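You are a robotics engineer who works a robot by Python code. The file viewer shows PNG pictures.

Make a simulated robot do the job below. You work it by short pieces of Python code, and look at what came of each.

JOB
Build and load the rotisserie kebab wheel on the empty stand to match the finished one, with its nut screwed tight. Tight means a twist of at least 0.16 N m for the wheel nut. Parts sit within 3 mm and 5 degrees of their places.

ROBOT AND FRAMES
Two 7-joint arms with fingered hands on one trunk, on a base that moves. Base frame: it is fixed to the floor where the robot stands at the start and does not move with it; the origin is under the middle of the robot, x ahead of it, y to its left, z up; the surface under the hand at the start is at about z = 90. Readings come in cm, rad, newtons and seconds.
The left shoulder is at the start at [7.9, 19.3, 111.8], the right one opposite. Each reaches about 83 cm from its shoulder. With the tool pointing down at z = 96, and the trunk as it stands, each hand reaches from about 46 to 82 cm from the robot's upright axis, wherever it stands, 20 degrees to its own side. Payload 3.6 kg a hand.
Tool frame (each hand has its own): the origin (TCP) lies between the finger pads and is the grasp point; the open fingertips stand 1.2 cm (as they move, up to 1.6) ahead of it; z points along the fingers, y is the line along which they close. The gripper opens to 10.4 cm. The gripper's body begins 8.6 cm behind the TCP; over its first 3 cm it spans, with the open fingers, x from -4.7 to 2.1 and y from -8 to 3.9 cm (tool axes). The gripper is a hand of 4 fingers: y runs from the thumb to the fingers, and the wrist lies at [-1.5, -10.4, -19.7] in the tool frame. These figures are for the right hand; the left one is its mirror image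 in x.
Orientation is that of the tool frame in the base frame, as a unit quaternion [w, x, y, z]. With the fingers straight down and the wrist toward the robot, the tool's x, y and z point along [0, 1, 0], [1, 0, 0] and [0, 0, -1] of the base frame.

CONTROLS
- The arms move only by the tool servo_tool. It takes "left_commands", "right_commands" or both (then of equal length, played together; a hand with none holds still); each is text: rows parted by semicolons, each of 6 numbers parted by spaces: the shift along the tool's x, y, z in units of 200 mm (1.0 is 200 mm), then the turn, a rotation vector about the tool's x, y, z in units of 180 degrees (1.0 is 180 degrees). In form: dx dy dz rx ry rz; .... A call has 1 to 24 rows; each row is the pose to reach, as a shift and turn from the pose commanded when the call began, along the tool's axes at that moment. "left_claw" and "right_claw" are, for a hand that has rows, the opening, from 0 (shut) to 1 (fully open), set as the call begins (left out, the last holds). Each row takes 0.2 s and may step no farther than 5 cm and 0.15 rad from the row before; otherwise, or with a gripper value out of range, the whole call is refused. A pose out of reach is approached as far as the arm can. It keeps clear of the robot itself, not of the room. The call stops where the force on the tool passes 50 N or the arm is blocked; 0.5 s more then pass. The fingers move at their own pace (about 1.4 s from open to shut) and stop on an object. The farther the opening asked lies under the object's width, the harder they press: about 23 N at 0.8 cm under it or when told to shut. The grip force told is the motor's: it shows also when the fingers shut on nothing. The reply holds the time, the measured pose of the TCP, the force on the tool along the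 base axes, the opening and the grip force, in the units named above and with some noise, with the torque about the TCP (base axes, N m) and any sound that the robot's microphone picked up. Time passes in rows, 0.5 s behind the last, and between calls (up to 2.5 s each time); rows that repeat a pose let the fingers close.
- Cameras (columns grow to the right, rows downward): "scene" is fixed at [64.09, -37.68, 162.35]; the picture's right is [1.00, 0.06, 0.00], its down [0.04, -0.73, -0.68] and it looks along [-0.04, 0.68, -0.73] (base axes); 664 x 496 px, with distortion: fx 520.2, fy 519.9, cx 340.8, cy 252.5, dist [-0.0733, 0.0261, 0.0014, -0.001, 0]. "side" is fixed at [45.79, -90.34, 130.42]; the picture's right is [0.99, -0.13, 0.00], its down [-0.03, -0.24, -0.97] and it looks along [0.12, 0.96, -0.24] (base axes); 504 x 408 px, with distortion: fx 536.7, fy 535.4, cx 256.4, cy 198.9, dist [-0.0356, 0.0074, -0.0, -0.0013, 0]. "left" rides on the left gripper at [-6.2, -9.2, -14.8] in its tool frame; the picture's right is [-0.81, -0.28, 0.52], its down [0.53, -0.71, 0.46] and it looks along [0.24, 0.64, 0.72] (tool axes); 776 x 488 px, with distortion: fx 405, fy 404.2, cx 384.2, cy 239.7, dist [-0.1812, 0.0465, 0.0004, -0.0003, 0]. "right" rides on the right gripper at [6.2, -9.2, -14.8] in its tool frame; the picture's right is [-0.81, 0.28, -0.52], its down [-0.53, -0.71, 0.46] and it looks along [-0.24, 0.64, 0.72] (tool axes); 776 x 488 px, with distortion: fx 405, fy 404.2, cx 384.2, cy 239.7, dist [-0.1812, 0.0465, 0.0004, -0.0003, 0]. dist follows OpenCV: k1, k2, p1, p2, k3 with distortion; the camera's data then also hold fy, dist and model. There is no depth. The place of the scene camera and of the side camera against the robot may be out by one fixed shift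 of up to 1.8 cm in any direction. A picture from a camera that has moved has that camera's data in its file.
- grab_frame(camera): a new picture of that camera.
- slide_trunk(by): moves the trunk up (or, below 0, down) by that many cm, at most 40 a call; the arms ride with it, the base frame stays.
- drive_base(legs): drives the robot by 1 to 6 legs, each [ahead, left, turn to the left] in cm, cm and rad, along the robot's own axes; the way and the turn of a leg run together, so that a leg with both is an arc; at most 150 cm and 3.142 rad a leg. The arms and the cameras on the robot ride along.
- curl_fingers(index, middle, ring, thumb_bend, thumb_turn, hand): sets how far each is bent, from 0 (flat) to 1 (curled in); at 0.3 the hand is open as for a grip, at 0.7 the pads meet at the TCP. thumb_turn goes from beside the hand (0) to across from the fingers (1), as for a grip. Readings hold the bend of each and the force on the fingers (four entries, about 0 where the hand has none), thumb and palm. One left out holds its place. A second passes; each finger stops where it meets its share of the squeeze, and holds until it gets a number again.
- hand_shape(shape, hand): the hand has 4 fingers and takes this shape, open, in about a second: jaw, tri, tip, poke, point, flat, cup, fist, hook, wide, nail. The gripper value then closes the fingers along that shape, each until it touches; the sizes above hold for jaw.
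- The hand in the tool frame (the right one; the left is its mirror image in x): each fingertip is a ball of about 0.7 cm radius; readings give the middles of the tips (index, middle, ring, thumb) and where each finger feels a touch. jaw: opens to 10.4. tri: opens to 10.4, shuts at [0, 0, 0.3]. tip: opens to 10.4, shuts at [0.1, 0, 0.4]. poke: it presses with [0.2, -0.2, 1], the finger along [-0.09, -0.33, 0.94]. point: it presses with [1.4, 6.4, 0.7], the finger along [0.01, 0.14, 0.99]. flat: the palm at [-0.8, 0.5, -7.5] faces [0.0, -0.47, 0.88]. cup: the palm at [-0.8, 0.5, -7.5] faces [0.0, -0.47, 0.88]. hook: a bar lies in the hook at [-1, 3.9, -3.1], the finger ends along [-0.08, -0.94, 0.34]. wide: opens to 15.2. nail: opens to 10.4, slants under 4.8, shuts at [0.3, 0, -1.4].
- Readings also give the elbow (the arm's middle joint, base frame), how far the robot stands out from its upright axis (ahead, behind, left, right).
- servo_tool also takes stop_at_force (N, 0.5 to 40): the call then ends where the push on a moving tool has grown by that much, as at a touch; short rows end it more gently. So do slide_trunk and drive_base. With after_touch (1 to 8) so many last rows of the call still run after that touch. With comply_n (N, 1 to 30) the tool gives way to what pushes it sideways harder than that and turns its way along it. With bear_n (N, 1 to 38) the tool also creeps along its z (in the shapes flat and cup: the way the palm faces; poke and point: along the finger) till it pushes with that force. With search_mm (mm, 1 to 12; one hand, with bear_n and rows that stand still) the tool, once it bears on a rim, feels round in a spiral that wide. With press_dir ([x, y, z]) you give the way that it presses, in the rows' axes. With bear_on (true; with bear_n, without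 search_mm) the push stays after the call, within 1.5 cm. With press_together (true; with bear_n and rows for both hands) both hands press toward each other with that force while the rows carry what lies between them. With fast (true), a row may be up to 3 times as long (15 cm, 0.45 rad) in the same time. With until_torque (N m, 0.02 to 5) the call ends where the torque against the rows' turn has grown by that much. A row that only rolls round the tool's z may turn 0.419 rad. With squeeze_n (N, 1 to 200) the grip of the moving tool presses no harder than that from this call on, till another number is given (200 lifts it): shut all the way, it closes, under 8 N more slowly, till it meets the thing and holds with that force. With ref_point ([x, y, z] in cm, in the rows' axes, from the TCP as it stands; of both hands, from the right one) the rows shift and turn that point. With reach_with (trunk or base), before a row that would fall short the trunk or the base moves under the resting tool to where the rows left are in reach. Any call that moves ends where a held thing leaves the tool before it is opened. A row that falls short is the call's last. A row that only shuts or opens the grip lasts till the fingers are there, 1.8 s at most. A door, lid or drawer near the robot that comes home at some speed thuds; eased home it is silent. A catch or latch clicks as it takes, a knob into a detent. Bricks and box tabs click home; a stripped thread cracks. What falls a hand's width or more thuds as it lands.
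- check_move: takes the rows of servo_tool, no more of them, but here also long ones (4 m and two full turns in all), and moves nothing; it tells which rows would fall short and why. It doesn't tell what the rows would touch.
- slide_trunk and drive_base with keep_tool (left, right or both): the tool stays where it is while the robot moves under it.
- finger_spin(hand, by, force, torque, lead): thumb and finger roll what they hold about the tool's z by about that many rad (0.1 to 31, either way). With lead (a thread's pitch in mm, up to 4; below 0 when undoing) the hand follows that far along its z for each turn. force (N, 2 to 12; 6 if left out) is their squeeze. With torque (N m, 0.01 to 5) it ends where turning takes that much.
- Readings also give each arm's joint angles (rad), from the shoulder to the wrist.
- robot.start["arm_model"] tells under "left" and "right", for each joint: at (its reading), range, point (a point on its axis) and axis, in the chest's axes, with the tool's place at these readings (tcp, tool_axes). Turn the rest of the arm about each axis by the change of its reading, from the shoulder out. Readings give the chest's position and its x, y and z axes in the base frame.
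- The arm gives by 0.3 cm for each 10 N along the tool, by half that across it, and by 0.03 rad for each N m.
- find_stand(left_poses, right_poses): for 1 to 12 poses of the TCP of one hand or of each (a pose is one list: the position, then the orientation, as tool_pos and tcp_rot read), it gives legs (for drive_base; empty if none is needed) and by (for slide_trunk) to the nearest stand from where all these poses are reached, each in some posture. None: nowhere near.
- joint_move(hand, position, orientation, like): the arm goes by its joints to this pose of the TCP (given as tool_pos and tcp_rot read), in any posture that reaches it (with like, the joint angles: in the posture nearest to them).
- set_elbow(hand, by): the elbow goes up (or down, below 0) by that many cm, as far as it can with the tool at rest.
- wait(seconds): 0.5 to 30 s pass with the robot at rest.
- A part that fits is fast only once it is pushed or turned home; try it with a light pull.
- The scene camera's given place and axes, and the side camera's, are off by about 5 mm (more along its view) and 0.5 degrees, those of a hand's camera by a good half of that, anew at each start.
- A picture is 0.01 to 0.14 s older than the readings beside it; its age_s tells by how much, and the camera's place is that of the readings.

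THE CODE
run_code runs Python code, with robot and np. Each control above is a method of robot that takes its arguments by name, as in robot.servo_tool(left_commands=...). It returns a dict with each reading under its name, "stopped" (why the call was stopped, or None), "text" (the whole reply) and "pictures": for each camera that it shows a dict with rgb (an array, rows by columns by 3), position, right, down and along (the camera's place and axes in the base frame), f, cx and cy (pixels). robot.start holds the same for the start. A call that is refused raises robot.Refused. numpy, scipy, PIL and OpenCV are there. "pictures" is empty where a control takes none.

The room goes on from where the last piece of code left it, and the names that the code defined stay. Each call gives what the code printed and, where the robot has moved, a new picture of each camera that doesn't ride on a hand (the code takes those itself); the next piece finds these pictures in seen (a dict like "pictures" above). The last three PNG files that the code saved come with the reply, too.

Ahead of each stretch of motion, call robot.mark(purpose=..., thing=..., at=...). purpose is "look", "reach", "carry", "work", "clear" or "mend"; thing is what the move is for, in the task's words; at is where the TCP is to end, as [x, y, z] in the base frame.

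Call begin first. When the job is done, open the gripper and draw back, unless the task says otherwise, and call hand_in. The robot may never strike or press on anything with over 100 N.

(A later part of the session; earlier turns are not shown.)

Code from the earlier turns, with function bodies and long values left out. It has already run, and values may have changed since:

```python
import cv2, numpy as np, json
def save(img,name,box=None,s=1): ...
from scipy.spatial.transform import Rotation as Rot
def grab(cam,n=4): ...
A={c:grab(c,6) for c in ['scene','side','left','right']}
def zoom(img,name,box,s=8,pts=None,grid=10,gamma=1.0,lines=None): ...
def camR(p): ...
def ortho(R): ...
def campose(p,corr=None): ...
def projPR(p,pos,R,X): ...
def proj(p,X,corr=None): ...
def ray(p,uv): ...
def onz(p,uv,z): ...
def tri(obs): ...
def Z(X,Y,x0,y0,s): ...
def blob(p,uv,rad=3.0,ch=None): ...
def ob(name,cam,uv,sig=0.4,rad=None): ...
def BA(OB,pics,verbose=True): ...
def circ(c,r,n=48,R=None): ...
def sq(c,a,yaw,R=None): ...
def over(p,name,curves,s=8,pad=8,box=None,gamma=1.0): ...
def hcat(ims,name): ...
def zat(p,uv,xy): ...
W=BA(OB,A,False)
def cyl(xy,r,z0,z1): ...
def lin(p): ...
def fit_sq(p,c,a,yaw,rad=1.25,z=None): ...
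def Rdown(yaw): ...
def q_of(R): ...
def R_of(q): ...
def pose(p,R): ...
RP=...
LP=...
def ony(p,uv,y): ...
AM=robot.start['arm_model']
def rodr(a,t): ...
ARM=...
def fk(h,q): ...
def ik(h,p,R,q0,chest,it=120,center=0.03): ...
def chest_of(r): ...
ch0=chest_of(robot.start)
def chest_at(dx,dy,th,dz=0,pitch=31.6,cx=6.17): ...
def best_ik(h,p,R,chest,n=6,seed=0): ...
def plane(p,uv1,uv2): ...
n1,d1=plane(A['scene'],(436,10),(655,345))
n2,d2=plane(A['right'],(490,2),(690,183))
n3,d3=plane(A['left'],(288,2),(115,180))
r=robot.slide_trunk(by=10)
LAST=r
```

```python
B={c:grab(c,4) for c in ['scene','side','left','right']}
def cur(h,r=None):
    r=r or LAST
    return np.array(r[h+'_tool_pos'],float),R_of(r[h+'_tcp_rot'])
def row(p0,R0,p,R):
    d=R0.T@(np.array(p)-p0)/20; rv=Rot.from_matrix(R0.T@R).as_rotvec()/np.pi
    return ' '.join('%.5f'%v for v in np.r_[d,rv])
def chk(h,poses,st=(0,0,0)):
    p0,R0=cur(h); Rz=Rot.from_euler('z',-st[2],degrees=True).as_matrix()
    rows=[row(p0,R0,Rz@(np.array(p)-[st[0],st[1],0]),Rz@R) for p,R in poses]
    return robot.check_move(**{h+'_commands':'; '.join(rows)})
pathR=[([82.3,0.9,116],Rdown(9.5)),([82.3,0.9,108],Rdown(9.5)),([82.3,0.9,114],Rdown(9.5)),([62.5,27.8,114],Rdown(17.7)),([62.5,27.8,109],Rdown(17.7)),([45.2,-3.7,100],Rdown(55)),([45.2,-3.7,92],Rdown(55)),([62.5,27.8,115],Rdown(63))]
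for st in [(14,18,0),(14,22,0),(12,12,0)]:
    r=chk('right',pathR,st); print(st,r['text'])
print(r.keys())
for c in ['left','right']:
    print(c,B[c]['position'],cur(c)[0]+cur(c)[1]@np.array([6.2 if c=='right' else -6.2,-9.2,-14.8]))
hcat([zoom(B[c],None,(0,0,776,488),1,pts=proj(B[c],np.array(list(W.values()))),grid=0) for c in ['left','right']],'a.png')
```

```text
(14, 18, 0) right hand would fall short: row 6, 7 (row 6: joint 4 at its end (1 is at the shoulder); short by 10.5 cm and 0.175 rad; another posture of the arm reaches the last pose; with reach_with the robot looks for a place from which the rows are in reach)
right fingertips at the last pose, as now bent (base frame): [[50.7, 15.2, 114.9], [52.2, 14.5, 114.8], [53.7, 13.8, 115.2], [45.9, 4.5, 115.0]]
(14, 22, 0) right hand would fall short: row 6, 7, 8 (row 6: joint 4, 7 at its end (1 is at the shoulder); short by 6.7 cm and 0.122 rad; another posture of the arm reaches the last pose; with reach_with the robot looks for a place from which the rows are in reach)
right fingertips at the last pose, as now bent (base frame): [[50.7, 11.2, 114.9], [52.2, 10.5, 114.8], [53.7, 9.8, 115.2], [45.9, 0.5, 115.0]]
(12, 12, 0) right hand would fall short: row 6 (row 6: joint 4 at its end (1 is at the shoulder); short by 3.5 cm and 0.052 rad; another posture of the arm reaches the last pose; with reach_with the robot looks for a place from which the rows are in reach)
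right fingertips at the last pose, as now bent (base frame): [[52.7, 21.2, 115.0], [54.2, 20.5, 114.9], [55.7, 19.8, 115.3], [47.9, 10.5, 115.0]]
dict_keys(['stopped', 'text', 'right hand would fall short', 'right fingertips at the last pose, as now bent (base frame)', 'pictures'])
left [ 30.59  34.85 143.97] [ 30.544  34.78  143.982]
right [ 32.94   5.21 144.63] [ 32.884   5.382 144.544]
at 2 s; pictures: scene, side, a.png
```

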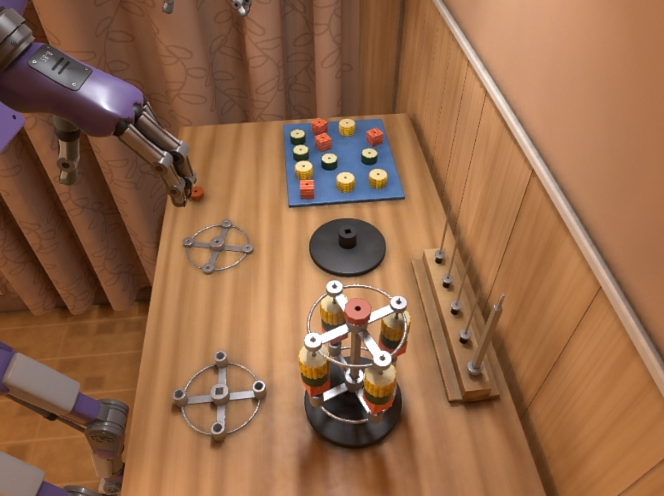

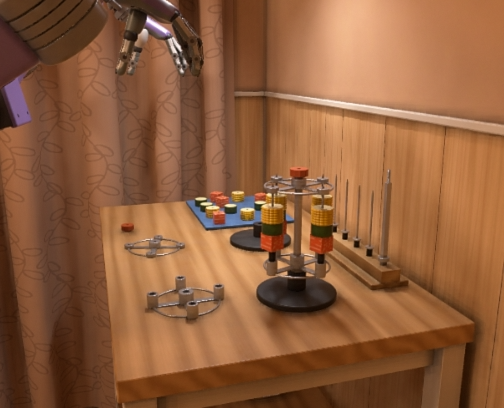

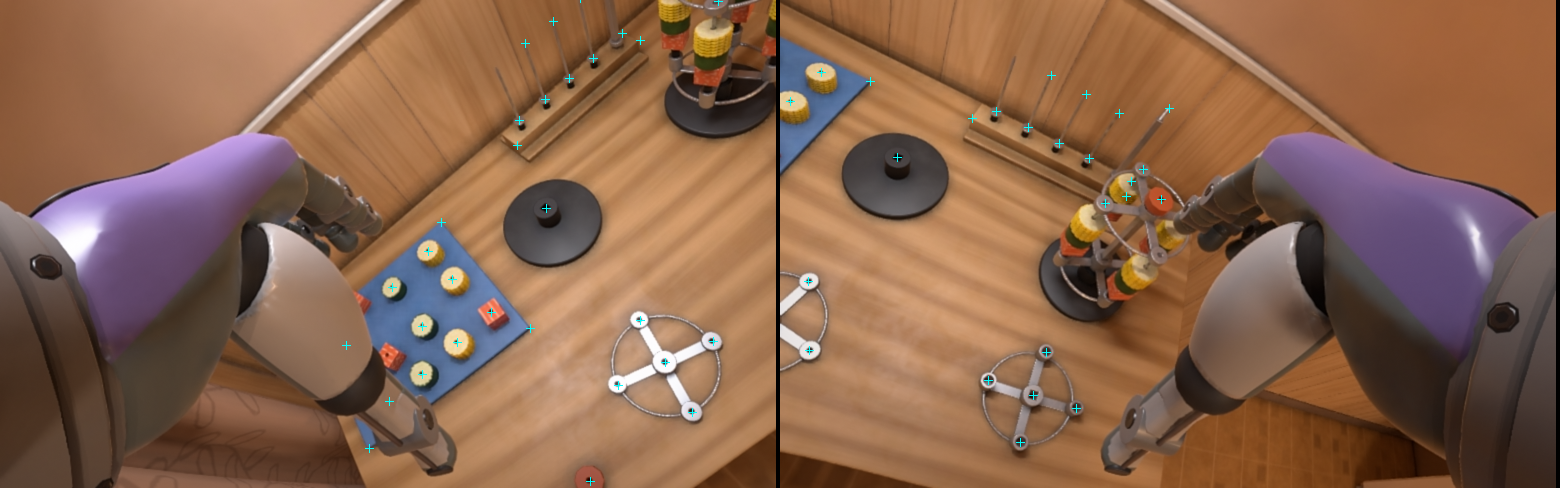

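```python
print('corner',tri([(B['scene'],(398,92)),(B['side'],(267,150))]))
for cam,a in [('scene',(398,92)),('scene',(406,10)),('scene',(358,110)),('scene',(362,10)),('side',(267,50)),('side',(234,60)),('side',(235,180))]:
    o,d=ray(B[cam],[a]); print(cam,a,o[:2],np.degrees(np.arctan2(d[:,1],d[:,0])))
def Rt(yaw,tilt,h='right'):  # lean the hand toward its ring-finger side
    return Rdown(yaw)@Rot.from_euler('y',tilt if h=='right' else -tilt,degrees=True).as_matrix()
print(Rt(0,30), Rt(0,30).T@np.array([0,0,1]))
pathR=[([82.3,0.9,116],Rdown(9.5)),([82.3,0.9,106.5],Rdown(9.5)),([82.3,0.9,113],Rdown(9.5)),([62.5,27.8,113],Rdown(17.7)),([62.5,27.8,107],Rdown(17.7)),([62.5,27.8,116],Rdown(17.7)),([45.2,-3.7,100],Rt(55,30)),([45.2,-3.7,92],Rt(55,30)),([45.2,-3.7,100],Rt(55,30)),([62.5,27.8,116],Rt(18,30)),([62.5,27.8,97.5],Rt(18,30)),([62.5,27.8,116],Rt(18,30)),([81.4,6.3,112],Rdown(9.5)),([81.4,6.3,104],Rdown(9.5))]
pathL=[([55,48,112],Rdown(-40)),([53.6,41.5,94],Rdown(-0)),([66,53.8,93],Rdown(0)),([60.7,64,93],Rdown(0)),([49.6,60,93],Rdown(0)),([64.3,22.3,115],Rdown(17.7)),([68,29.6,115],Rdown(-72)),([57,26,105],Rdown(-72))]
for st in [(14,18,0),(13,15,0),(13,20,0),(11,15,0)]:
    print(st,chk('right',pathR,st)['text'].split('\n')[0]); print(st,chk('left',pathL,st)['text'].split('\n')[0])
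```

```text
corner (array([ 70.302,  56.504, 107.267]), array([-4.812, -1.756,  6.874,  1.735]))
scene (398, 92) [ 64.414 -38.717] [85.86]
scene (406, 10) [ 64.414 -38.717] [85.816]
scene (358, 110) [ 64.414 -38.717] [90.663]
scene (362, 10) [ 64.414 -38.717] [90.592]
side (267, 50) [ 46.053 -90.778] [81.443]
side (234, 60) [ 46.053 -90.778] [84.855]
side (235, 180) [ 46.053 -90.778] [84.86]
[[ 0.     1.     0.   ]
 [ 0.866  0.     0.5  ]
 [ 0.5    0.    -0.866]] [ 0.5    0.    -0.866]
(14, 18, 0) right hand would fall short: row 7, 8, 9, 10 (row 7: joint 7 at its end (1 is at the shoulder); short by 8.3 cm and 0.175 rad; another posture of the arm reaches the last pose; with reach_with the robot looks for a place from which the rows are in reach)
(14, 18, 0) left hand would fall short: row 6 (row 6: the arm would meet the other arm; short by 1.9 cm and 0.017 rad; another posture of the arm reaches the last pose; with reach_with the robot looks for a place from which the rows are in reach)
(13, 15, 0) right hand would fall short: row 7, 8, 9 (row 7: joint 7 at its end (1 is at the shoulder); short by 5.7 cm and 0.122 rad; another posture of the arm reaches the last pose; with reach_with the robot looks for a place from which the rows are in reach)
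(13, 15, 0) every row is in reach
(13, 20, 0) right hand would fall short: row 7, 8, 9, 10 (row 7: joint 7 at its end (1 is at the shoulder); short by 9.6 cm and 0.209 rad; another posture of the arm reaches the last pose; with reach_with the robot looks for a place from which the rows are in reach)
(13, 20, 0) left hand would fall short: row 6, 7 (row 6: the arm would meet the other arm; short by 3.7 cm and 0.017 rad; another posture of the arm reaches the last pose; with reach_with the robot looks for a place from which the rows are in reach)
(11, 15, 0) right hand would fall short: row 7, 8, 9, 10 (row 7: joint 7 at its end (1 is at the shoulder); short by 5.0 cm and 0.105 rad; another posture of the arm reaches the last pose; with reach_with the robot looks for a place from which the rows are in reach)
(11, 15, 0) every row is in reach
at 2 s; pictures: scene, side
```

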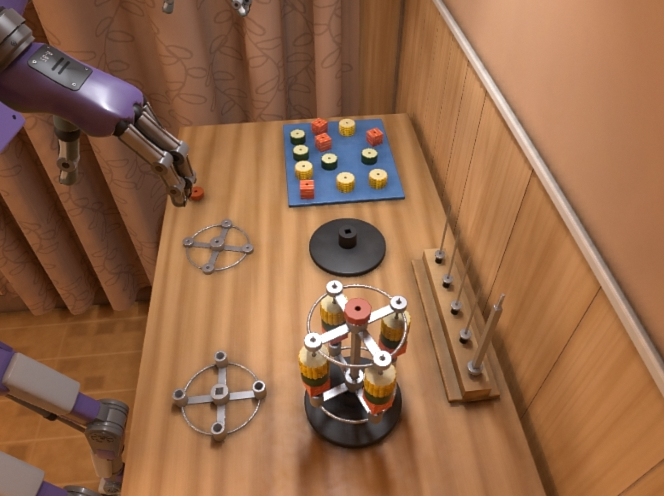

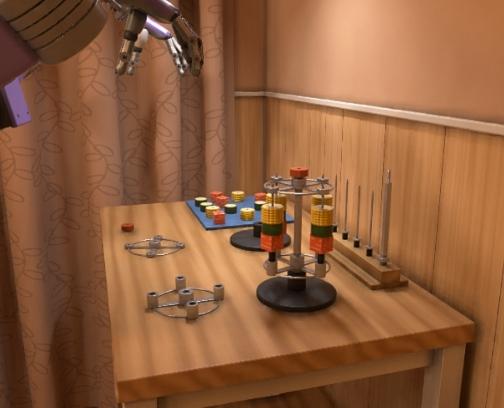

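```python
def chk2(PL,PR,st=(0,0,0)):
    Rz=Rot.from_euler('z',-st[2],degrees=True).as_matrix(); kw={}
    for h,poses in [('left',PL),('right',PR)]:
        if poses is None: continue
        p0,R0=cur(h)
        kw[h+'_commands']='; '.join(row(p0,R0,Rz@(np.array(p)-[st[0],st[1],0]),Rz@R) for p,R in poses)
    t=robot.check_move(**kw)['text']
    return ' | '.join(l[:130] for l in t.split('\n') if 'fingertips' not in l)
for st in [(12,14,0),(10,12,0),(12,16,5)]:
    for yaw in [55,70,85,100]:
        PR=[([62.5,27.8,116],Rdown(17.7)),([47,5,108],Rt(yaw,25)),([45.2,-3.7,100],Rt(yaw,30)),([45.2,-3.7,92],Rt(yaw,30))]
        print(st,'R',yaw,chk2(None,PR,st))
    for yaw in [-80,-35,10]:
        PL=[([50,40,118],Rdown(-30)),([47,15,108],Rt(yaw,25,'left')),([45.2,-3.7,100],Rt(yaw,30,'left')),([45.2,-3.7,92],Rt(yaw,30,'left')),([50,15,116],Rt(yaw,30,'left')),([62.5,27.8,116],Rt(yaw+8,30,'left')),([62.5,27.8,97.5],Rt(yaw+8,30,'left'))]
        PR=[([78,-5,122],Rdown(9.5))]*len(PL)
        print(st,'L',yaw,chk2(PL,PR,st))
    print(st,chk2(None,pathR[:6],st))
```

```text
(12, 14, 0) R 55 right hand would fall short: row 3, 4 (row 3: joint 7 at its end (1 is at the shoulder); short by 5.3 cm and 0.052 rad; another po
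(12, 14, 0) R 70 right hand would fall short: row 3, 4 (row 3: joint 6, 7 at its end (1 is at the shoulder); short by 11.5 cm and 0.087 rad; anothe
(12, 14, 0) R 85 right hand would fall short: row 2, 3, 4 (row 2: joint 7 at its end (1 is at the shoulder); short by 5.1 cm and 0.244 rad; another
(12, 14, 0) R 100 right hand would fall short: row 2, 3, 4 (row 2: joint 7 at its end (1 is at the shoulder); short by 9.9 cm and 0.524 rad; another
(12, 14, 0) L -80 left hand would fall short: row 3, 4, 5 (row 3: joint 1, 2 at its end (1 is at the shoulder); short by 13.2 cm and 0.052 rad; anot
(12, 14, 0) L -35 left hand would fall short: row 3, 4, 5 (row 3: joint 1, 2 at its end (1 is at the shoulder); short by 8.9 cm and 0.035 rad; anoth
(12, 14, 0) L 10 left hand would fall short: row 2, 3, 4, 5 (row 2: joint 4 at its end (1 is at the shoulder); short by 15.9 cm and 0.489 rad; anot
(12, 14, 0) every row is in reach
(10, 12, 0) R 55 right hand would fall short: row 3, 4 (row 3: joint 7 at its end (1 is at the shoulder); short by 4.8 cm and 0.035 rad; another po
(10, 12, 0) R 70 right hand would fall short: row 2, 3, 4 (row 2: joint 6, 7 at its end (1 is at the shoulder); short by 0.5 cm and 0.035 rad; anot
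(10, 12, 0) R 85 right hand would fall short: row 2, 3, 4 (row 2: joint 7 at its end (1 is at the shoulder); short by 6.3 cm and 0.279 rad; another
(10, 12, 0) R 100 right hand would fall short: row 2, 3, 4 (row 2: joint 7 at its end (1 is at the shoulder); short by 10.5 cm and 0.559 rad; anothe
(10, 12, 0) L -80 left hand would fall short: row 3, 4, 5 (row 3: joint 1, 2 at its end (1 is at the shoulder); short by 11.9 cm and 0.052 rad; anot
(10, 12, 0) L -35 left hand would fall short: row 3, 4, 5 (row 3: joint 1, 2 at its end (1 is at the shoulder); short by 6.7 cm and 0.035 rad; anoth
(10, 12, 0) L 10 left hand would fall short: row 2, 3, 4, 5 (row 2: joint 4 at its end (1 is at the shoulder); short by 12.2 cm and 0.367 rad; anot
(10, 12, 0) every row is in reach
(12, 16, 5) R 55 right hand would fall short: row 3, 4 (row 3: joint 7 at its end (1 is at the shoulder); short by 6.2 cm and 0.052 rad; another po
(12, 16, 5) R 70 right hand would fall short: row 3, 4 (row 3: joint 6, 7 at its end (1 is at the shoulder); short by 11.6 cm and 0.087 rad; anothe
(12, 16, 5) R 85 right hand would fall short: row 2, 3, 4 (row 2: joint 6, 7 at its end (1 is at the shoulder); short by 5.1 cm and 0.227 rad; anot
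(12, 16, 5) R 100 right hand would fall short: row 2, 3, 4 (row 2: joint 7 at its end (1 is at the shoulder); short by 9.3 cm and 0.489 rad; another
(12, 16, 5) L -80 left hand would fall short: row 3, 4, 5, 6, 7 (row 3: joint 2 at its end (1 is at the shoulder); short by 20.0 cm and 0.087 rad; a
(12, 16, 5) L -35 left hand would fall short: row 3, 4, 5 (row 3: joint 1, 2 at its end (1 is at the shoulder); short by 14.4 cm and 0.052 rad; anot
(12, 16, 5) L 10 left hand would fall short: row 2, 3, 4, 5 (row 2: joint 4 at its end (1 is at the shoulder); short by 13.1 cm and 0.401 rad; anot
(12, 16, 5) every row is in reach
at 2 s; pictures: scene, side
```

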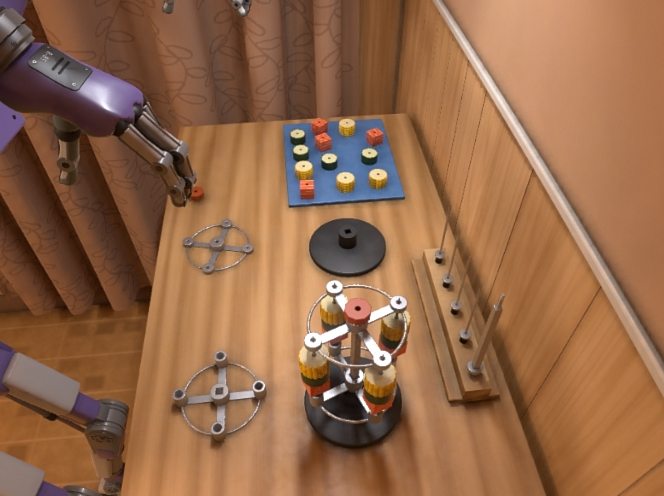

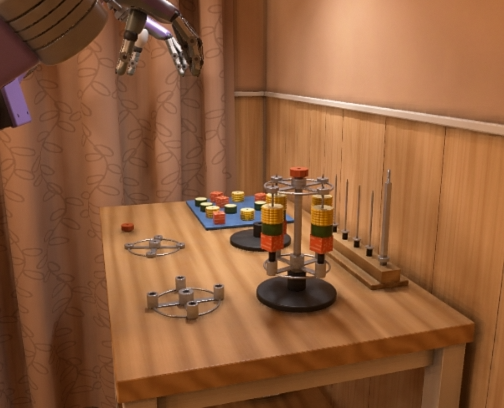

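```python
from scipy.spatial.transform import Slerp
from scipy.interpolate import PchipInterpolator
MOUNT={}; MLOG={'left':[],'right':[]}
def logmount(h,r,p):
    tp,tR=cur(h,r); Rc=ortho(camR(p))
    MLOG[h].append((tR.T@(np.array(p['position'])-tp),tR.T@Rc.T))
    MOUNT[h]=(np.mean([m[0] for m in MLOG[h]],0),ortho(np.mean([m[1] for m in MLOG[h]],0)))
for h in ['left','right']:
    logmount(h,robot.start,A[h]); logmount(h,LAST,B[h]); print(MOUNT[h])
def tool_of(p):
    mp,mR=MOUNT[p['cam']]; R=ortho(camR(p)).T@mR.T
    return np.array(p['position'])-R@mp,R
def now(h):
    p=dict(robot.grab_frame(camera=h)['pictures'][h]); p['cam']=h; return tool_of(p)
def path(p0,R0,wps,v=3.6,w=0.11,n=None,nmin=3,blend=0.35):
    # polyline with rounded corners, eased in and out
    P=[np.array(p0,float)]+[np.array(p,float) for p,_ in wps]; Rs=Rot.from_matrix([R0]+[R for _,R in wps])
    seg=[max(np.linalg.norm(P[i+1]-P[i])/v,(Rs[i].inv()*Rs[i+1]).magnitude()/w,1e-3) for i in range(len(wps))]
    s=np.r_[0,np.cumsum(seg)]; L=s[-1]; P=np.array(P); sl=Slerp(s,Rs)
    def at(u):
        p=np.array([np.interp(u,s,P[:,k]) for k in range(3)]); R=sl(min(max(u,0),L))
        for i in range(1,len(s)-1):
            b=blend*min(seg[i-1],seg[i])
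            if abs(u-s[i])<b:
                t=(u-s[i]+b)/(2*b); a=P[i]+(P[i-1]-P[i])*b/seg[i-1]; c=P[i]+(P[i+1]-P[i])*b/seg[i]
                p=(1-t)**2*a+2*t*(1-t)*P[i]+t*t*c
                R=Slerp([0,1],Rot.concatenate([sl(s[i]-b+t*b),sl(s[i]+t*b)]))(t)
        return p,R.as_matrix()
    N=n or max(nmin,int(np.ceil(L+2.5)))
    if n is None: N=min(N,24) if L<=26 else N
    ra=min(0.5,2.5/N); t=np.arange(1,N+1)/N; vm=1/(1-ra)
    u=np.where(t<ra,vm*t*t/(2*ra),np.where(t>1-ra,1-vm*(1-t)**2/(2*ra),vm*(t-ra/2)))
    return [at(x*L) for x in u]
LOG=[]
def brief(r,hs=('left','right')):
    for h in hs:
        print(h,'pos',r[h+'_tool_pos'],'F',r[h+'_ft_force'],'M',r[h+'_moment'],'w',r[h+'_width'],'grip',r[h+'_grip_force'],'ff',r[h+'_finger forces'],'q',np.round(r[h+'_joint angles'],2).tolist(),'elb',r[h+'_elbow'])
    known=('t:','left_','right_','trunk','robot x','stands','chest')
    ex=[l for l in r['text'].split('\n') if not l.startswith(known)]
    print('t',r['t'],'stopped',r['stopped'],ex)
def servo(rows,quiet=False,**kw):
    global LAST
    r=robot.servo_tool(**{h+'_commands':'; '.join(v) for h,v in rows.items()},**kw); LAST=r; LOG.append({k:v for k,v in r.items() if k!='pictures'})
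    if not quiet: brief(r,tuple(rows))
    return r
def go(left=None,right=None,hold=0,v=3.6,w=0.11,n=None,nmin=3,blend=0.35,check=True,quiet=False,**kw):
    W_={h:x for h,x in (('left',left),('right',right)) if x is not None}
    st={h:now(h) for h in W_}
    N=n or max(len(path(*st[h],W_[h],v,w,None,nmin,blend)) for h in W_)
    PP={h:path(*st[h],W_[h],v,w,N,nmin,blend) for h in W_}
    for h in PP: PP[h]+= [PP[h][-1]]*hold
    N+=hold; k=0
    while k<N:
        base={h:(st[h] if k==0 else PP[h][k-1]) for h in PP}
        rows={h:[row(*base[h],p,R) for p,R in PP[h][k:k+24]] for h in PP}
        if check:
            t=robot.check_move(**{h+'_commands':'; '.join(v_) for h,v_ in rows.items()})['text']
            if 'fall short' in t: print('NOT MOVED:',t); return None
        r=servo(rows,quiet or k+24<N,**kw); k+=24
        if r['stopped']: 
            if quiet: brief(r,tuple(rows))
            break
    return r
b0=W['B0']; byaw=np.degrees(np.arctan2(*(W['Bxp']-W['Bxm'])[[1,0]])); print(byaw,np.degrees(np.arctan2(*(W['Byp']-W['Bym'])[[1,0]]))-90)
for yaw in [-80,-35,10]:
    PL=[([44,22,118],Rt(yaw/2,15,'left')),([45.2,-3.7,100],Rt(yaw,30,'left')),([45.2,-3.7,92],Rt(yaw,30,'left')),([45.2,-3.7,100],Rt(yaw,30,'left')),([47,28,118],Rt(yaw,30,'left'))]
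    PR=[([52,-14,128],Rdown(9.5))]+[([60,-18,126],Rdown(9.5))]*4
    print(yaw,chk2(PL,PR))
    PL=[([55,40,120],Rt(yaw,30,'left')),([62.5,27.8,116],Rt(yaw+8,30,'left')),([62.5,27.8,97.5],Rt(yaw+8,30,'left'))]
    print(yaw,'place',chk2(PL,[([76,0,122],Rdown(9.5))]*3,(10,12,0)))
```

```text
(array([ -6.219,  -9.121, -14.874]), array([[-0.81 ,  0.534,  0.243],
       [-0.276, -0.712,  0.646],
       [ 0.517,  0.456,  0.724]]))
(array([  6.084,  -9.202, -14.938]), array([[-0.81 , -0.533, -0.244],
       [ 0.275, -0.713,  0.645],
       [-0.517,  0.456,  0.724]]))
10.118554405189345 9.814464914493996
-80 left hand would fall short: row 2, 3, 4, 5 (row 2: joint 1, 2 at its end (1 is at the shoulder); short by 4.0 cm and 0.087 rad; an
-80 place every row is in reach
-35 every row is in reach
-35 place every row is in reach
10 left hand would fall short: row 3, 4 (row 3: joint 1, 2 at its end (1 is at the shoulder); short by 7.0 cm and 0.0 rad; another po
10 place every row is in reach
at 2 s; pictures: scene, side
```

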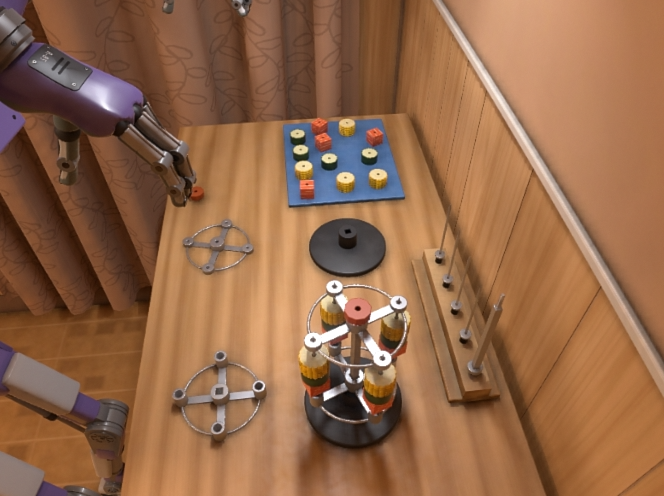

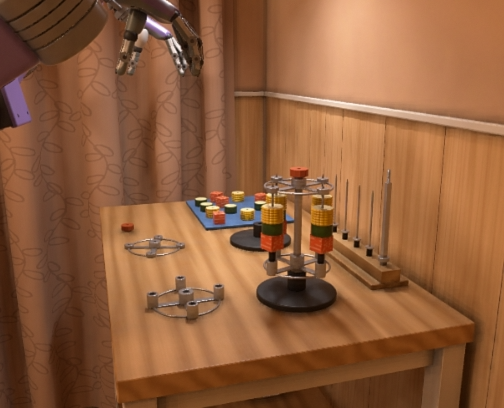

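```python
def logmount(h,r,p):
    tp,tR=cur(h,r); Rc=ortho(camR(p))
    MLOG[h].append((tR.T@(np.array(p['position'])-tp),tR.T@Rc.T))
    Mx=np.diag([-1,1,1.])
    al=[(m[0],m[1]) for m in MLOG['right']]+[(Mx@m[0],Mx@m[1]@Mx) for m in MLOG['left']]
    mp=np.mean([m[0] for m in al],0); mR=ortho(np.mean([m[1] for m in al],0))
    MOUNT['right']=(mp,mR); MOUNT['left']=(Mx@mp,Mx@mR@Mx)
def grab(cam,n=3):
    acc=None
    for i in range(n):
        p=robot.grab_frame(camera=cam)['pictures'][cam]
        acc=p['rgb'].astype(float) if acc is None else acc+p['rgb']
    p=dict(p); p['rgb']=np.clip(acc/n+0.5,0,255).astype(np.uint8); p['cam']=cam
    return p
def look(cams=('scene','side','left','right'),n=3):
    return {c:grab(c,n) for c in cams}
def logm(S):
    for h in ['left','right']:
        if h in S: logmount(h,LAST,S[h])
robot.mark(purpose='reach',thing='lower wheel',at=[45.2,-3.7,92.2])
LAST=robot.hand_shape(shape='tip',hand='left'); print(LAST['left_fingertips'],LAST['left_bend'])
r=go(left=[([44,22,119],Rt(-18,15,'left')),([45.2,-3.7,101],Rt(-35,30,'left'))],right=[([56,-14,128],Rdown(5)),([66,-12,125],Rdown(9.5))],left_claw=0.45)
print(LAST['left_fingertips'],LAST['left_bend'])
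C=look(); logm(C); print(MOUNT['left'][0],tool_of(C['left']),tool_of(C['right']))
zoom(C['left'],'a.png',(0,0,776,488),2,pts=proj(C['left'],np.array([W[k] for k in ['B0','Bxp','Bxm','Byp','Bym']])),grid=50)
zoom(C['side'],'b.png',(80,130,290,330),5)
```

```text
[[0.01, 5.83, 0.24], [0.88, -0.45, -4.32], [2.47, -0.71, -5.18], [0.02, -5.91, 0.19]] [0.31, 0.9, 0.93, 0.3, 0.97]
left pos [45.3, -3.91, 101.08] F [-0.6, 0.4, 0.3] M [-0.01, -0.01, -0.01] w 4.62 grip 0.0 ff [0.0, 0.0, 0.0, 0.0, 0.0, 0.0] q [-0.78, 2.57, 0.93, 1.95, 1.67, -0.27, 0.86] elb [31.79, 34.53, 130.69]
right pos [66.13, -12.07, 125.15] F [0.3, 0.9, 0.3] M [0.02, -0.01, -0.01] w 10.36 grip 0.1 ff [0.0, 0.0, 0.1, 0.0, 0.1, 0.0] q [2.32, 0.4, -1.38, 1.01, -1.76, 1.43, -2.69] elb [33.63, -29.0, 132.15]
t 8.3 stopped None ["left joints allow a turn about the tool's z of: [0.0, -0.524]", "right joints allow a turn about the tool's z of: [1.047, -0.175]"]
[[0.06, 3.0, 0.41], [0.94, -0.43, -4.71], [2.51, -0.67, -5.52], [-0.07, -3.11, 0.28]] [0.52, 0.93, 0.95, 0.52, 1.0]
[ -6.144  -9.179 -14.91 ] (array([ 45.224,  -3.83 , 101.036]), array([[ 0.499,  0.818, -0.286],
       [ 0.711, -0.575, -0.405],
       [-0.496, -0.001, -0.869]])) (array([ 66.138, -12.092, 125.186]), array([[-0.159,  0.987, -0.   ],
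       [ 0.987,  0.159,  0.003],
       [ 0.003,  0.   , -1.   ]]))
at 8 s; pictures: scene, side, a.png, b.png
```

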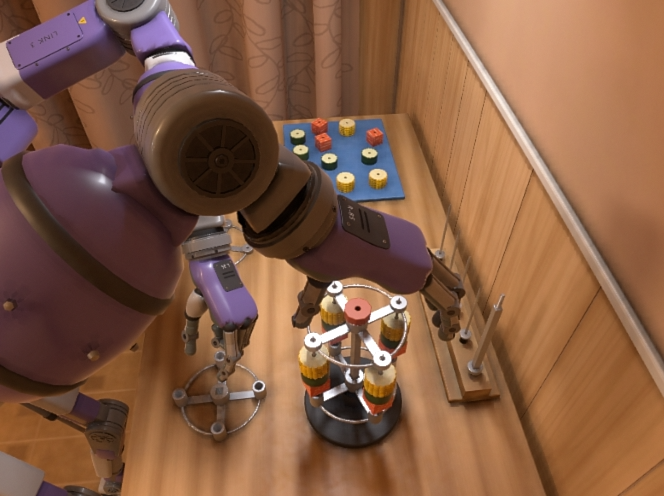

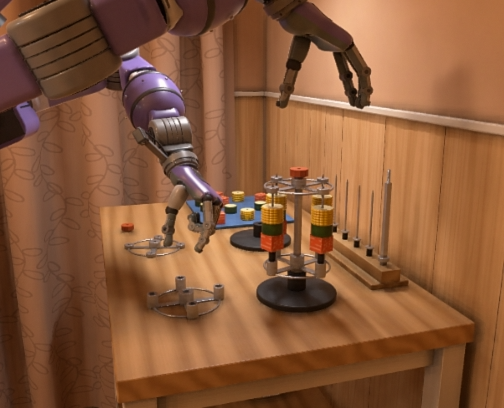

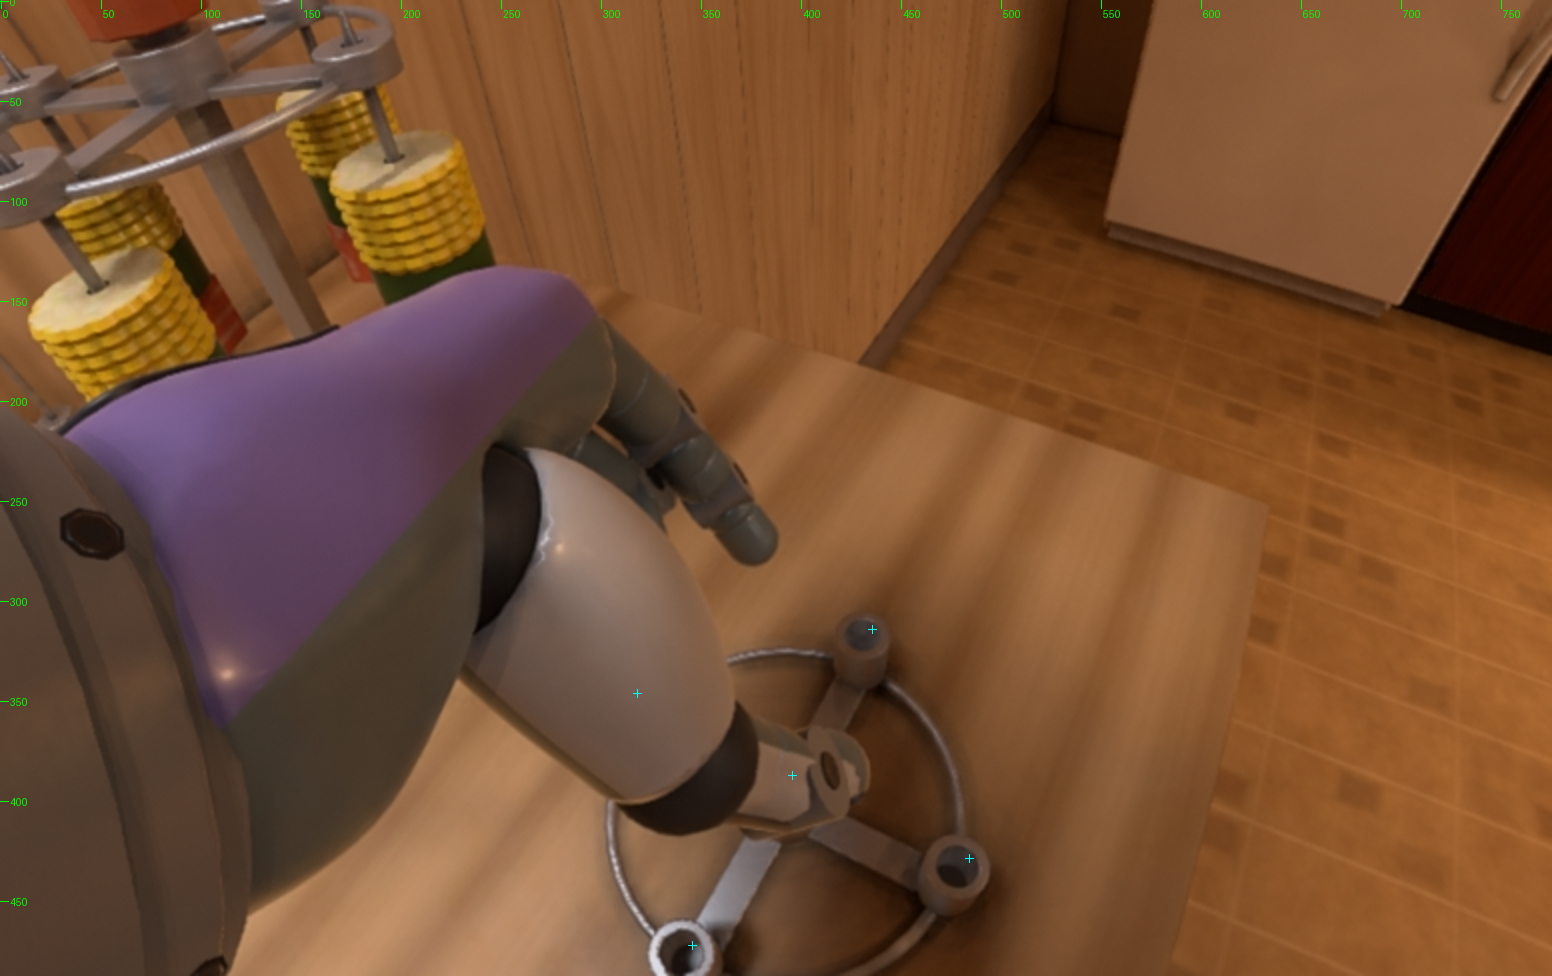

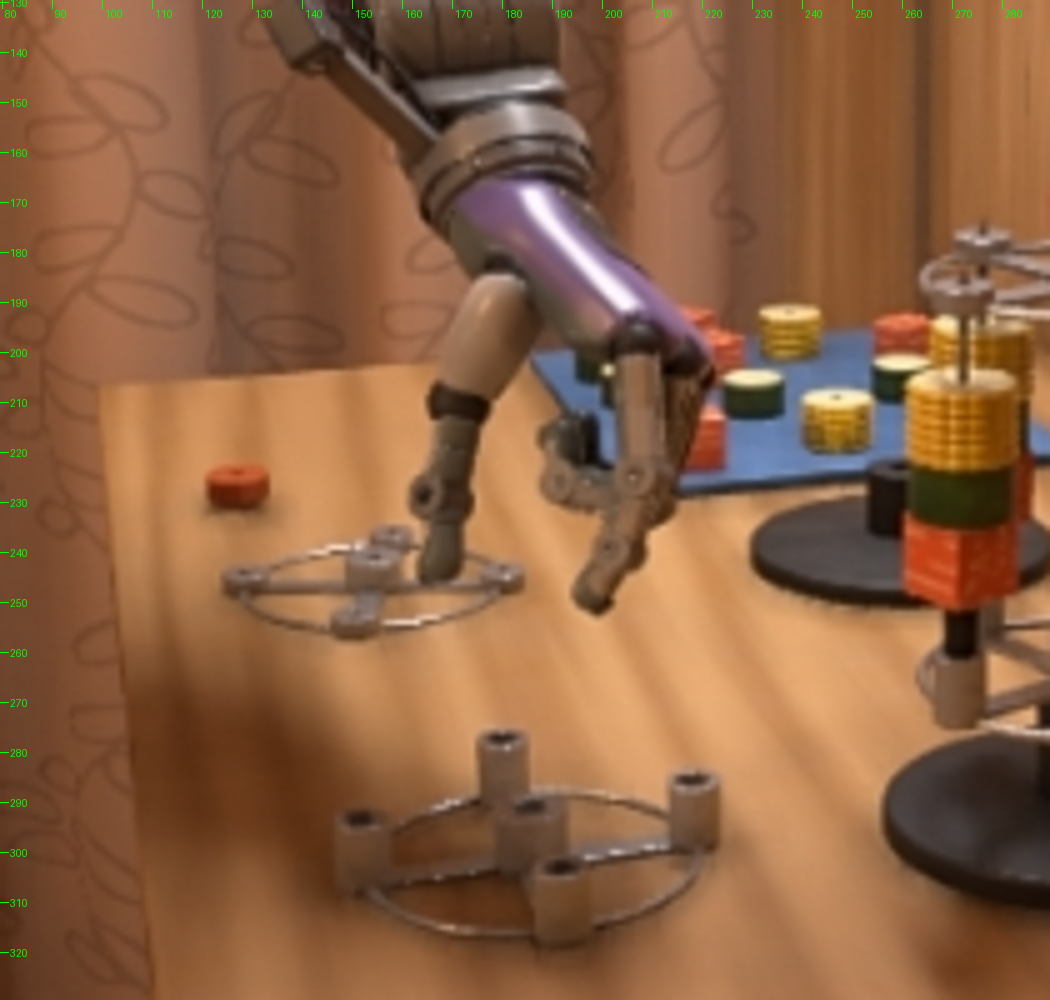

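```python
zoom(C['left'],'a.png',(295,295,505,488),6)
zoom(C['right'],'b.png',(0,0,776,488),2,pts=proj(C['right'],np.array(list(W.values()))),grid=50)
zoom(C['left'],'c.png',(0,0,260,200),5,pts=proj(C['left'],np.array(list(W.values()))))
```

```text
at 8 s; pictures: a.png, b.png, c.png
```

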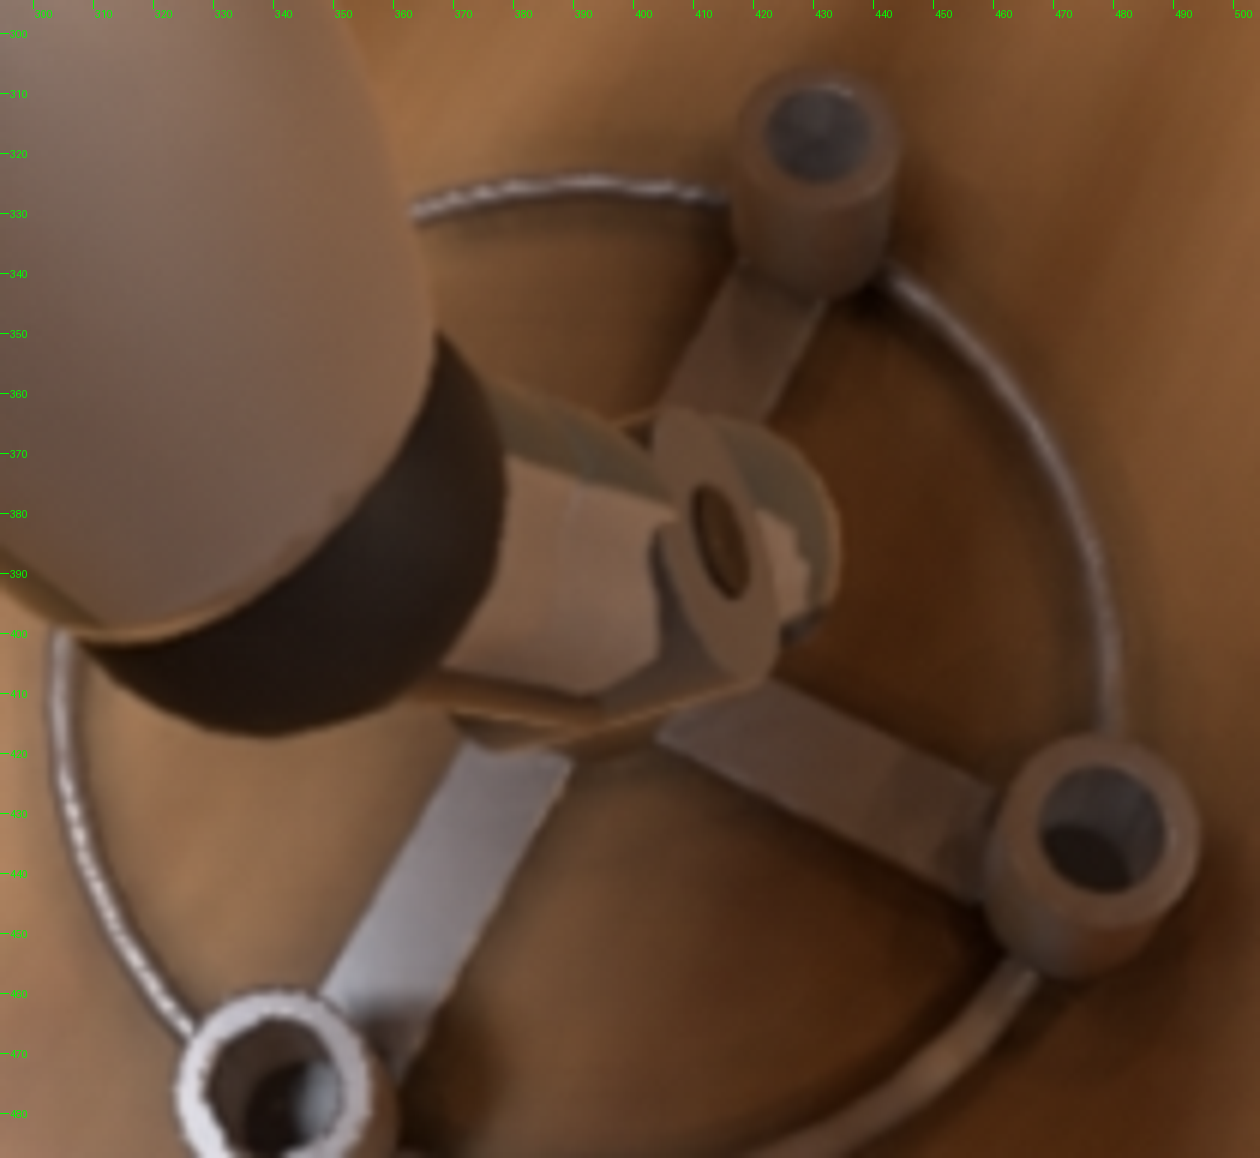

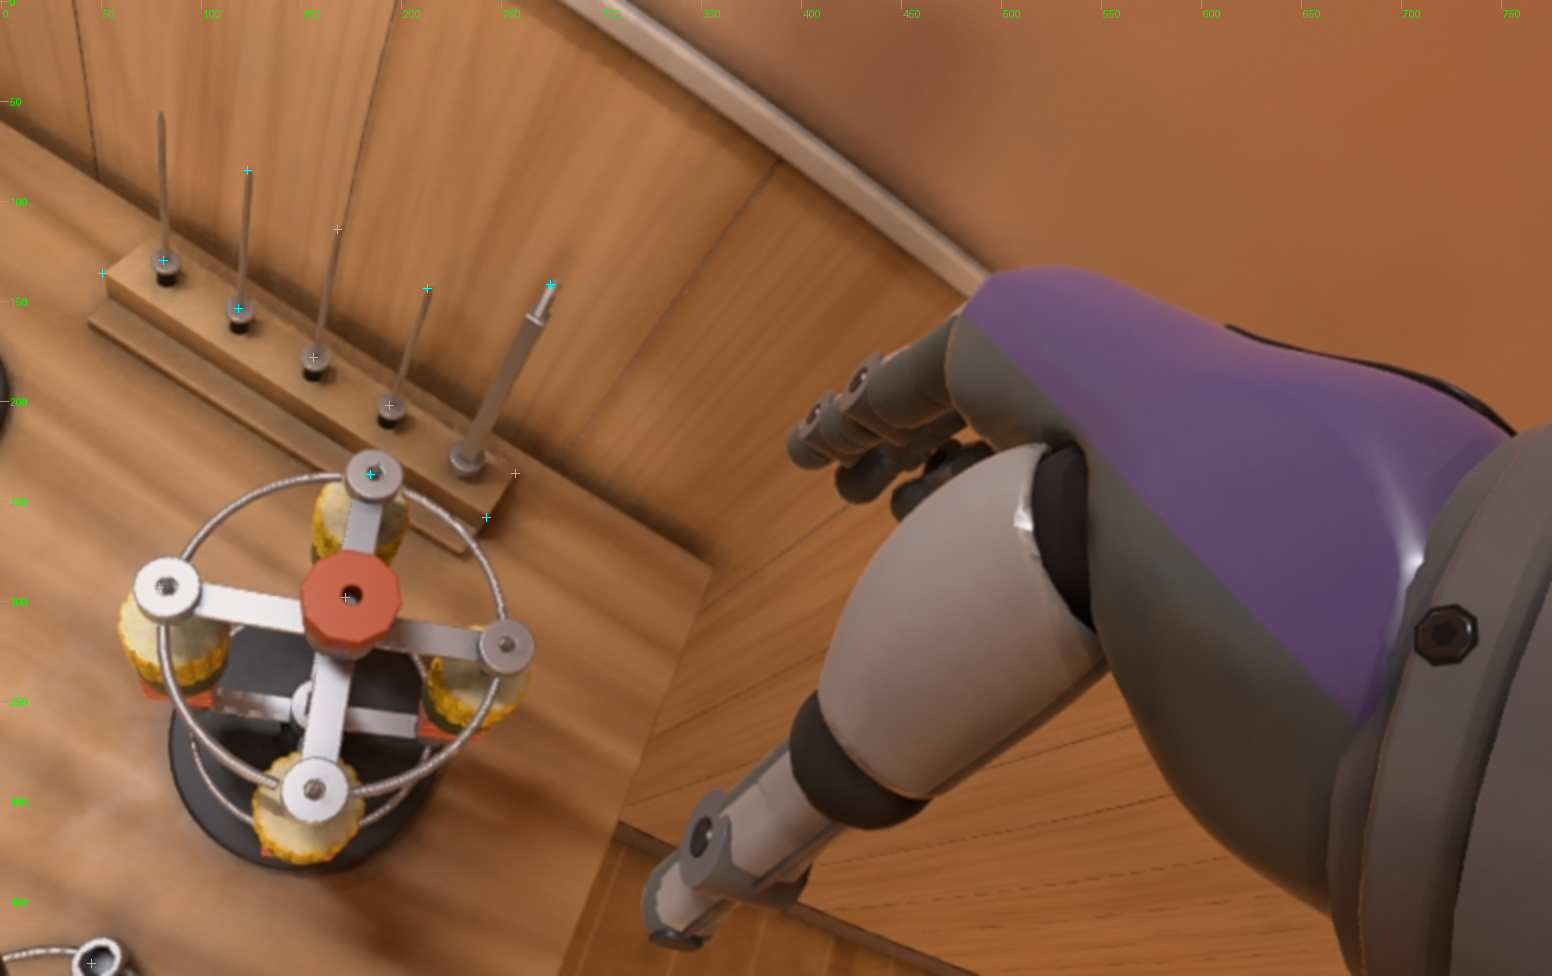

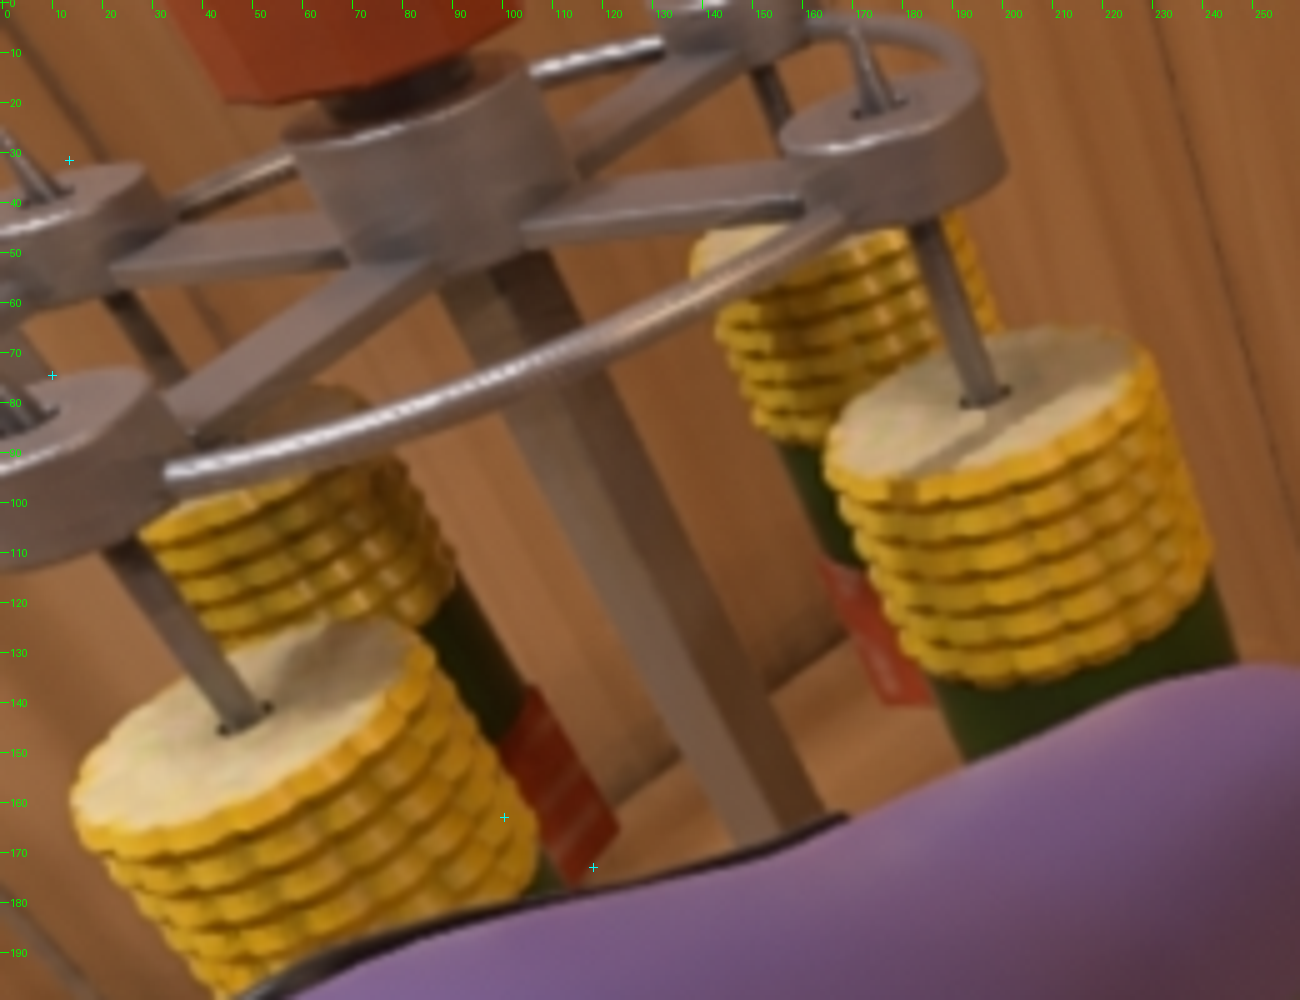

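```python
zoom(C['right'],'a.png',(40,45,290,255),6)
zoom(C['right'],'b.png',(20,215,280,488),5)
```

```text
at 8 s; pictures: a.png, b.png
```

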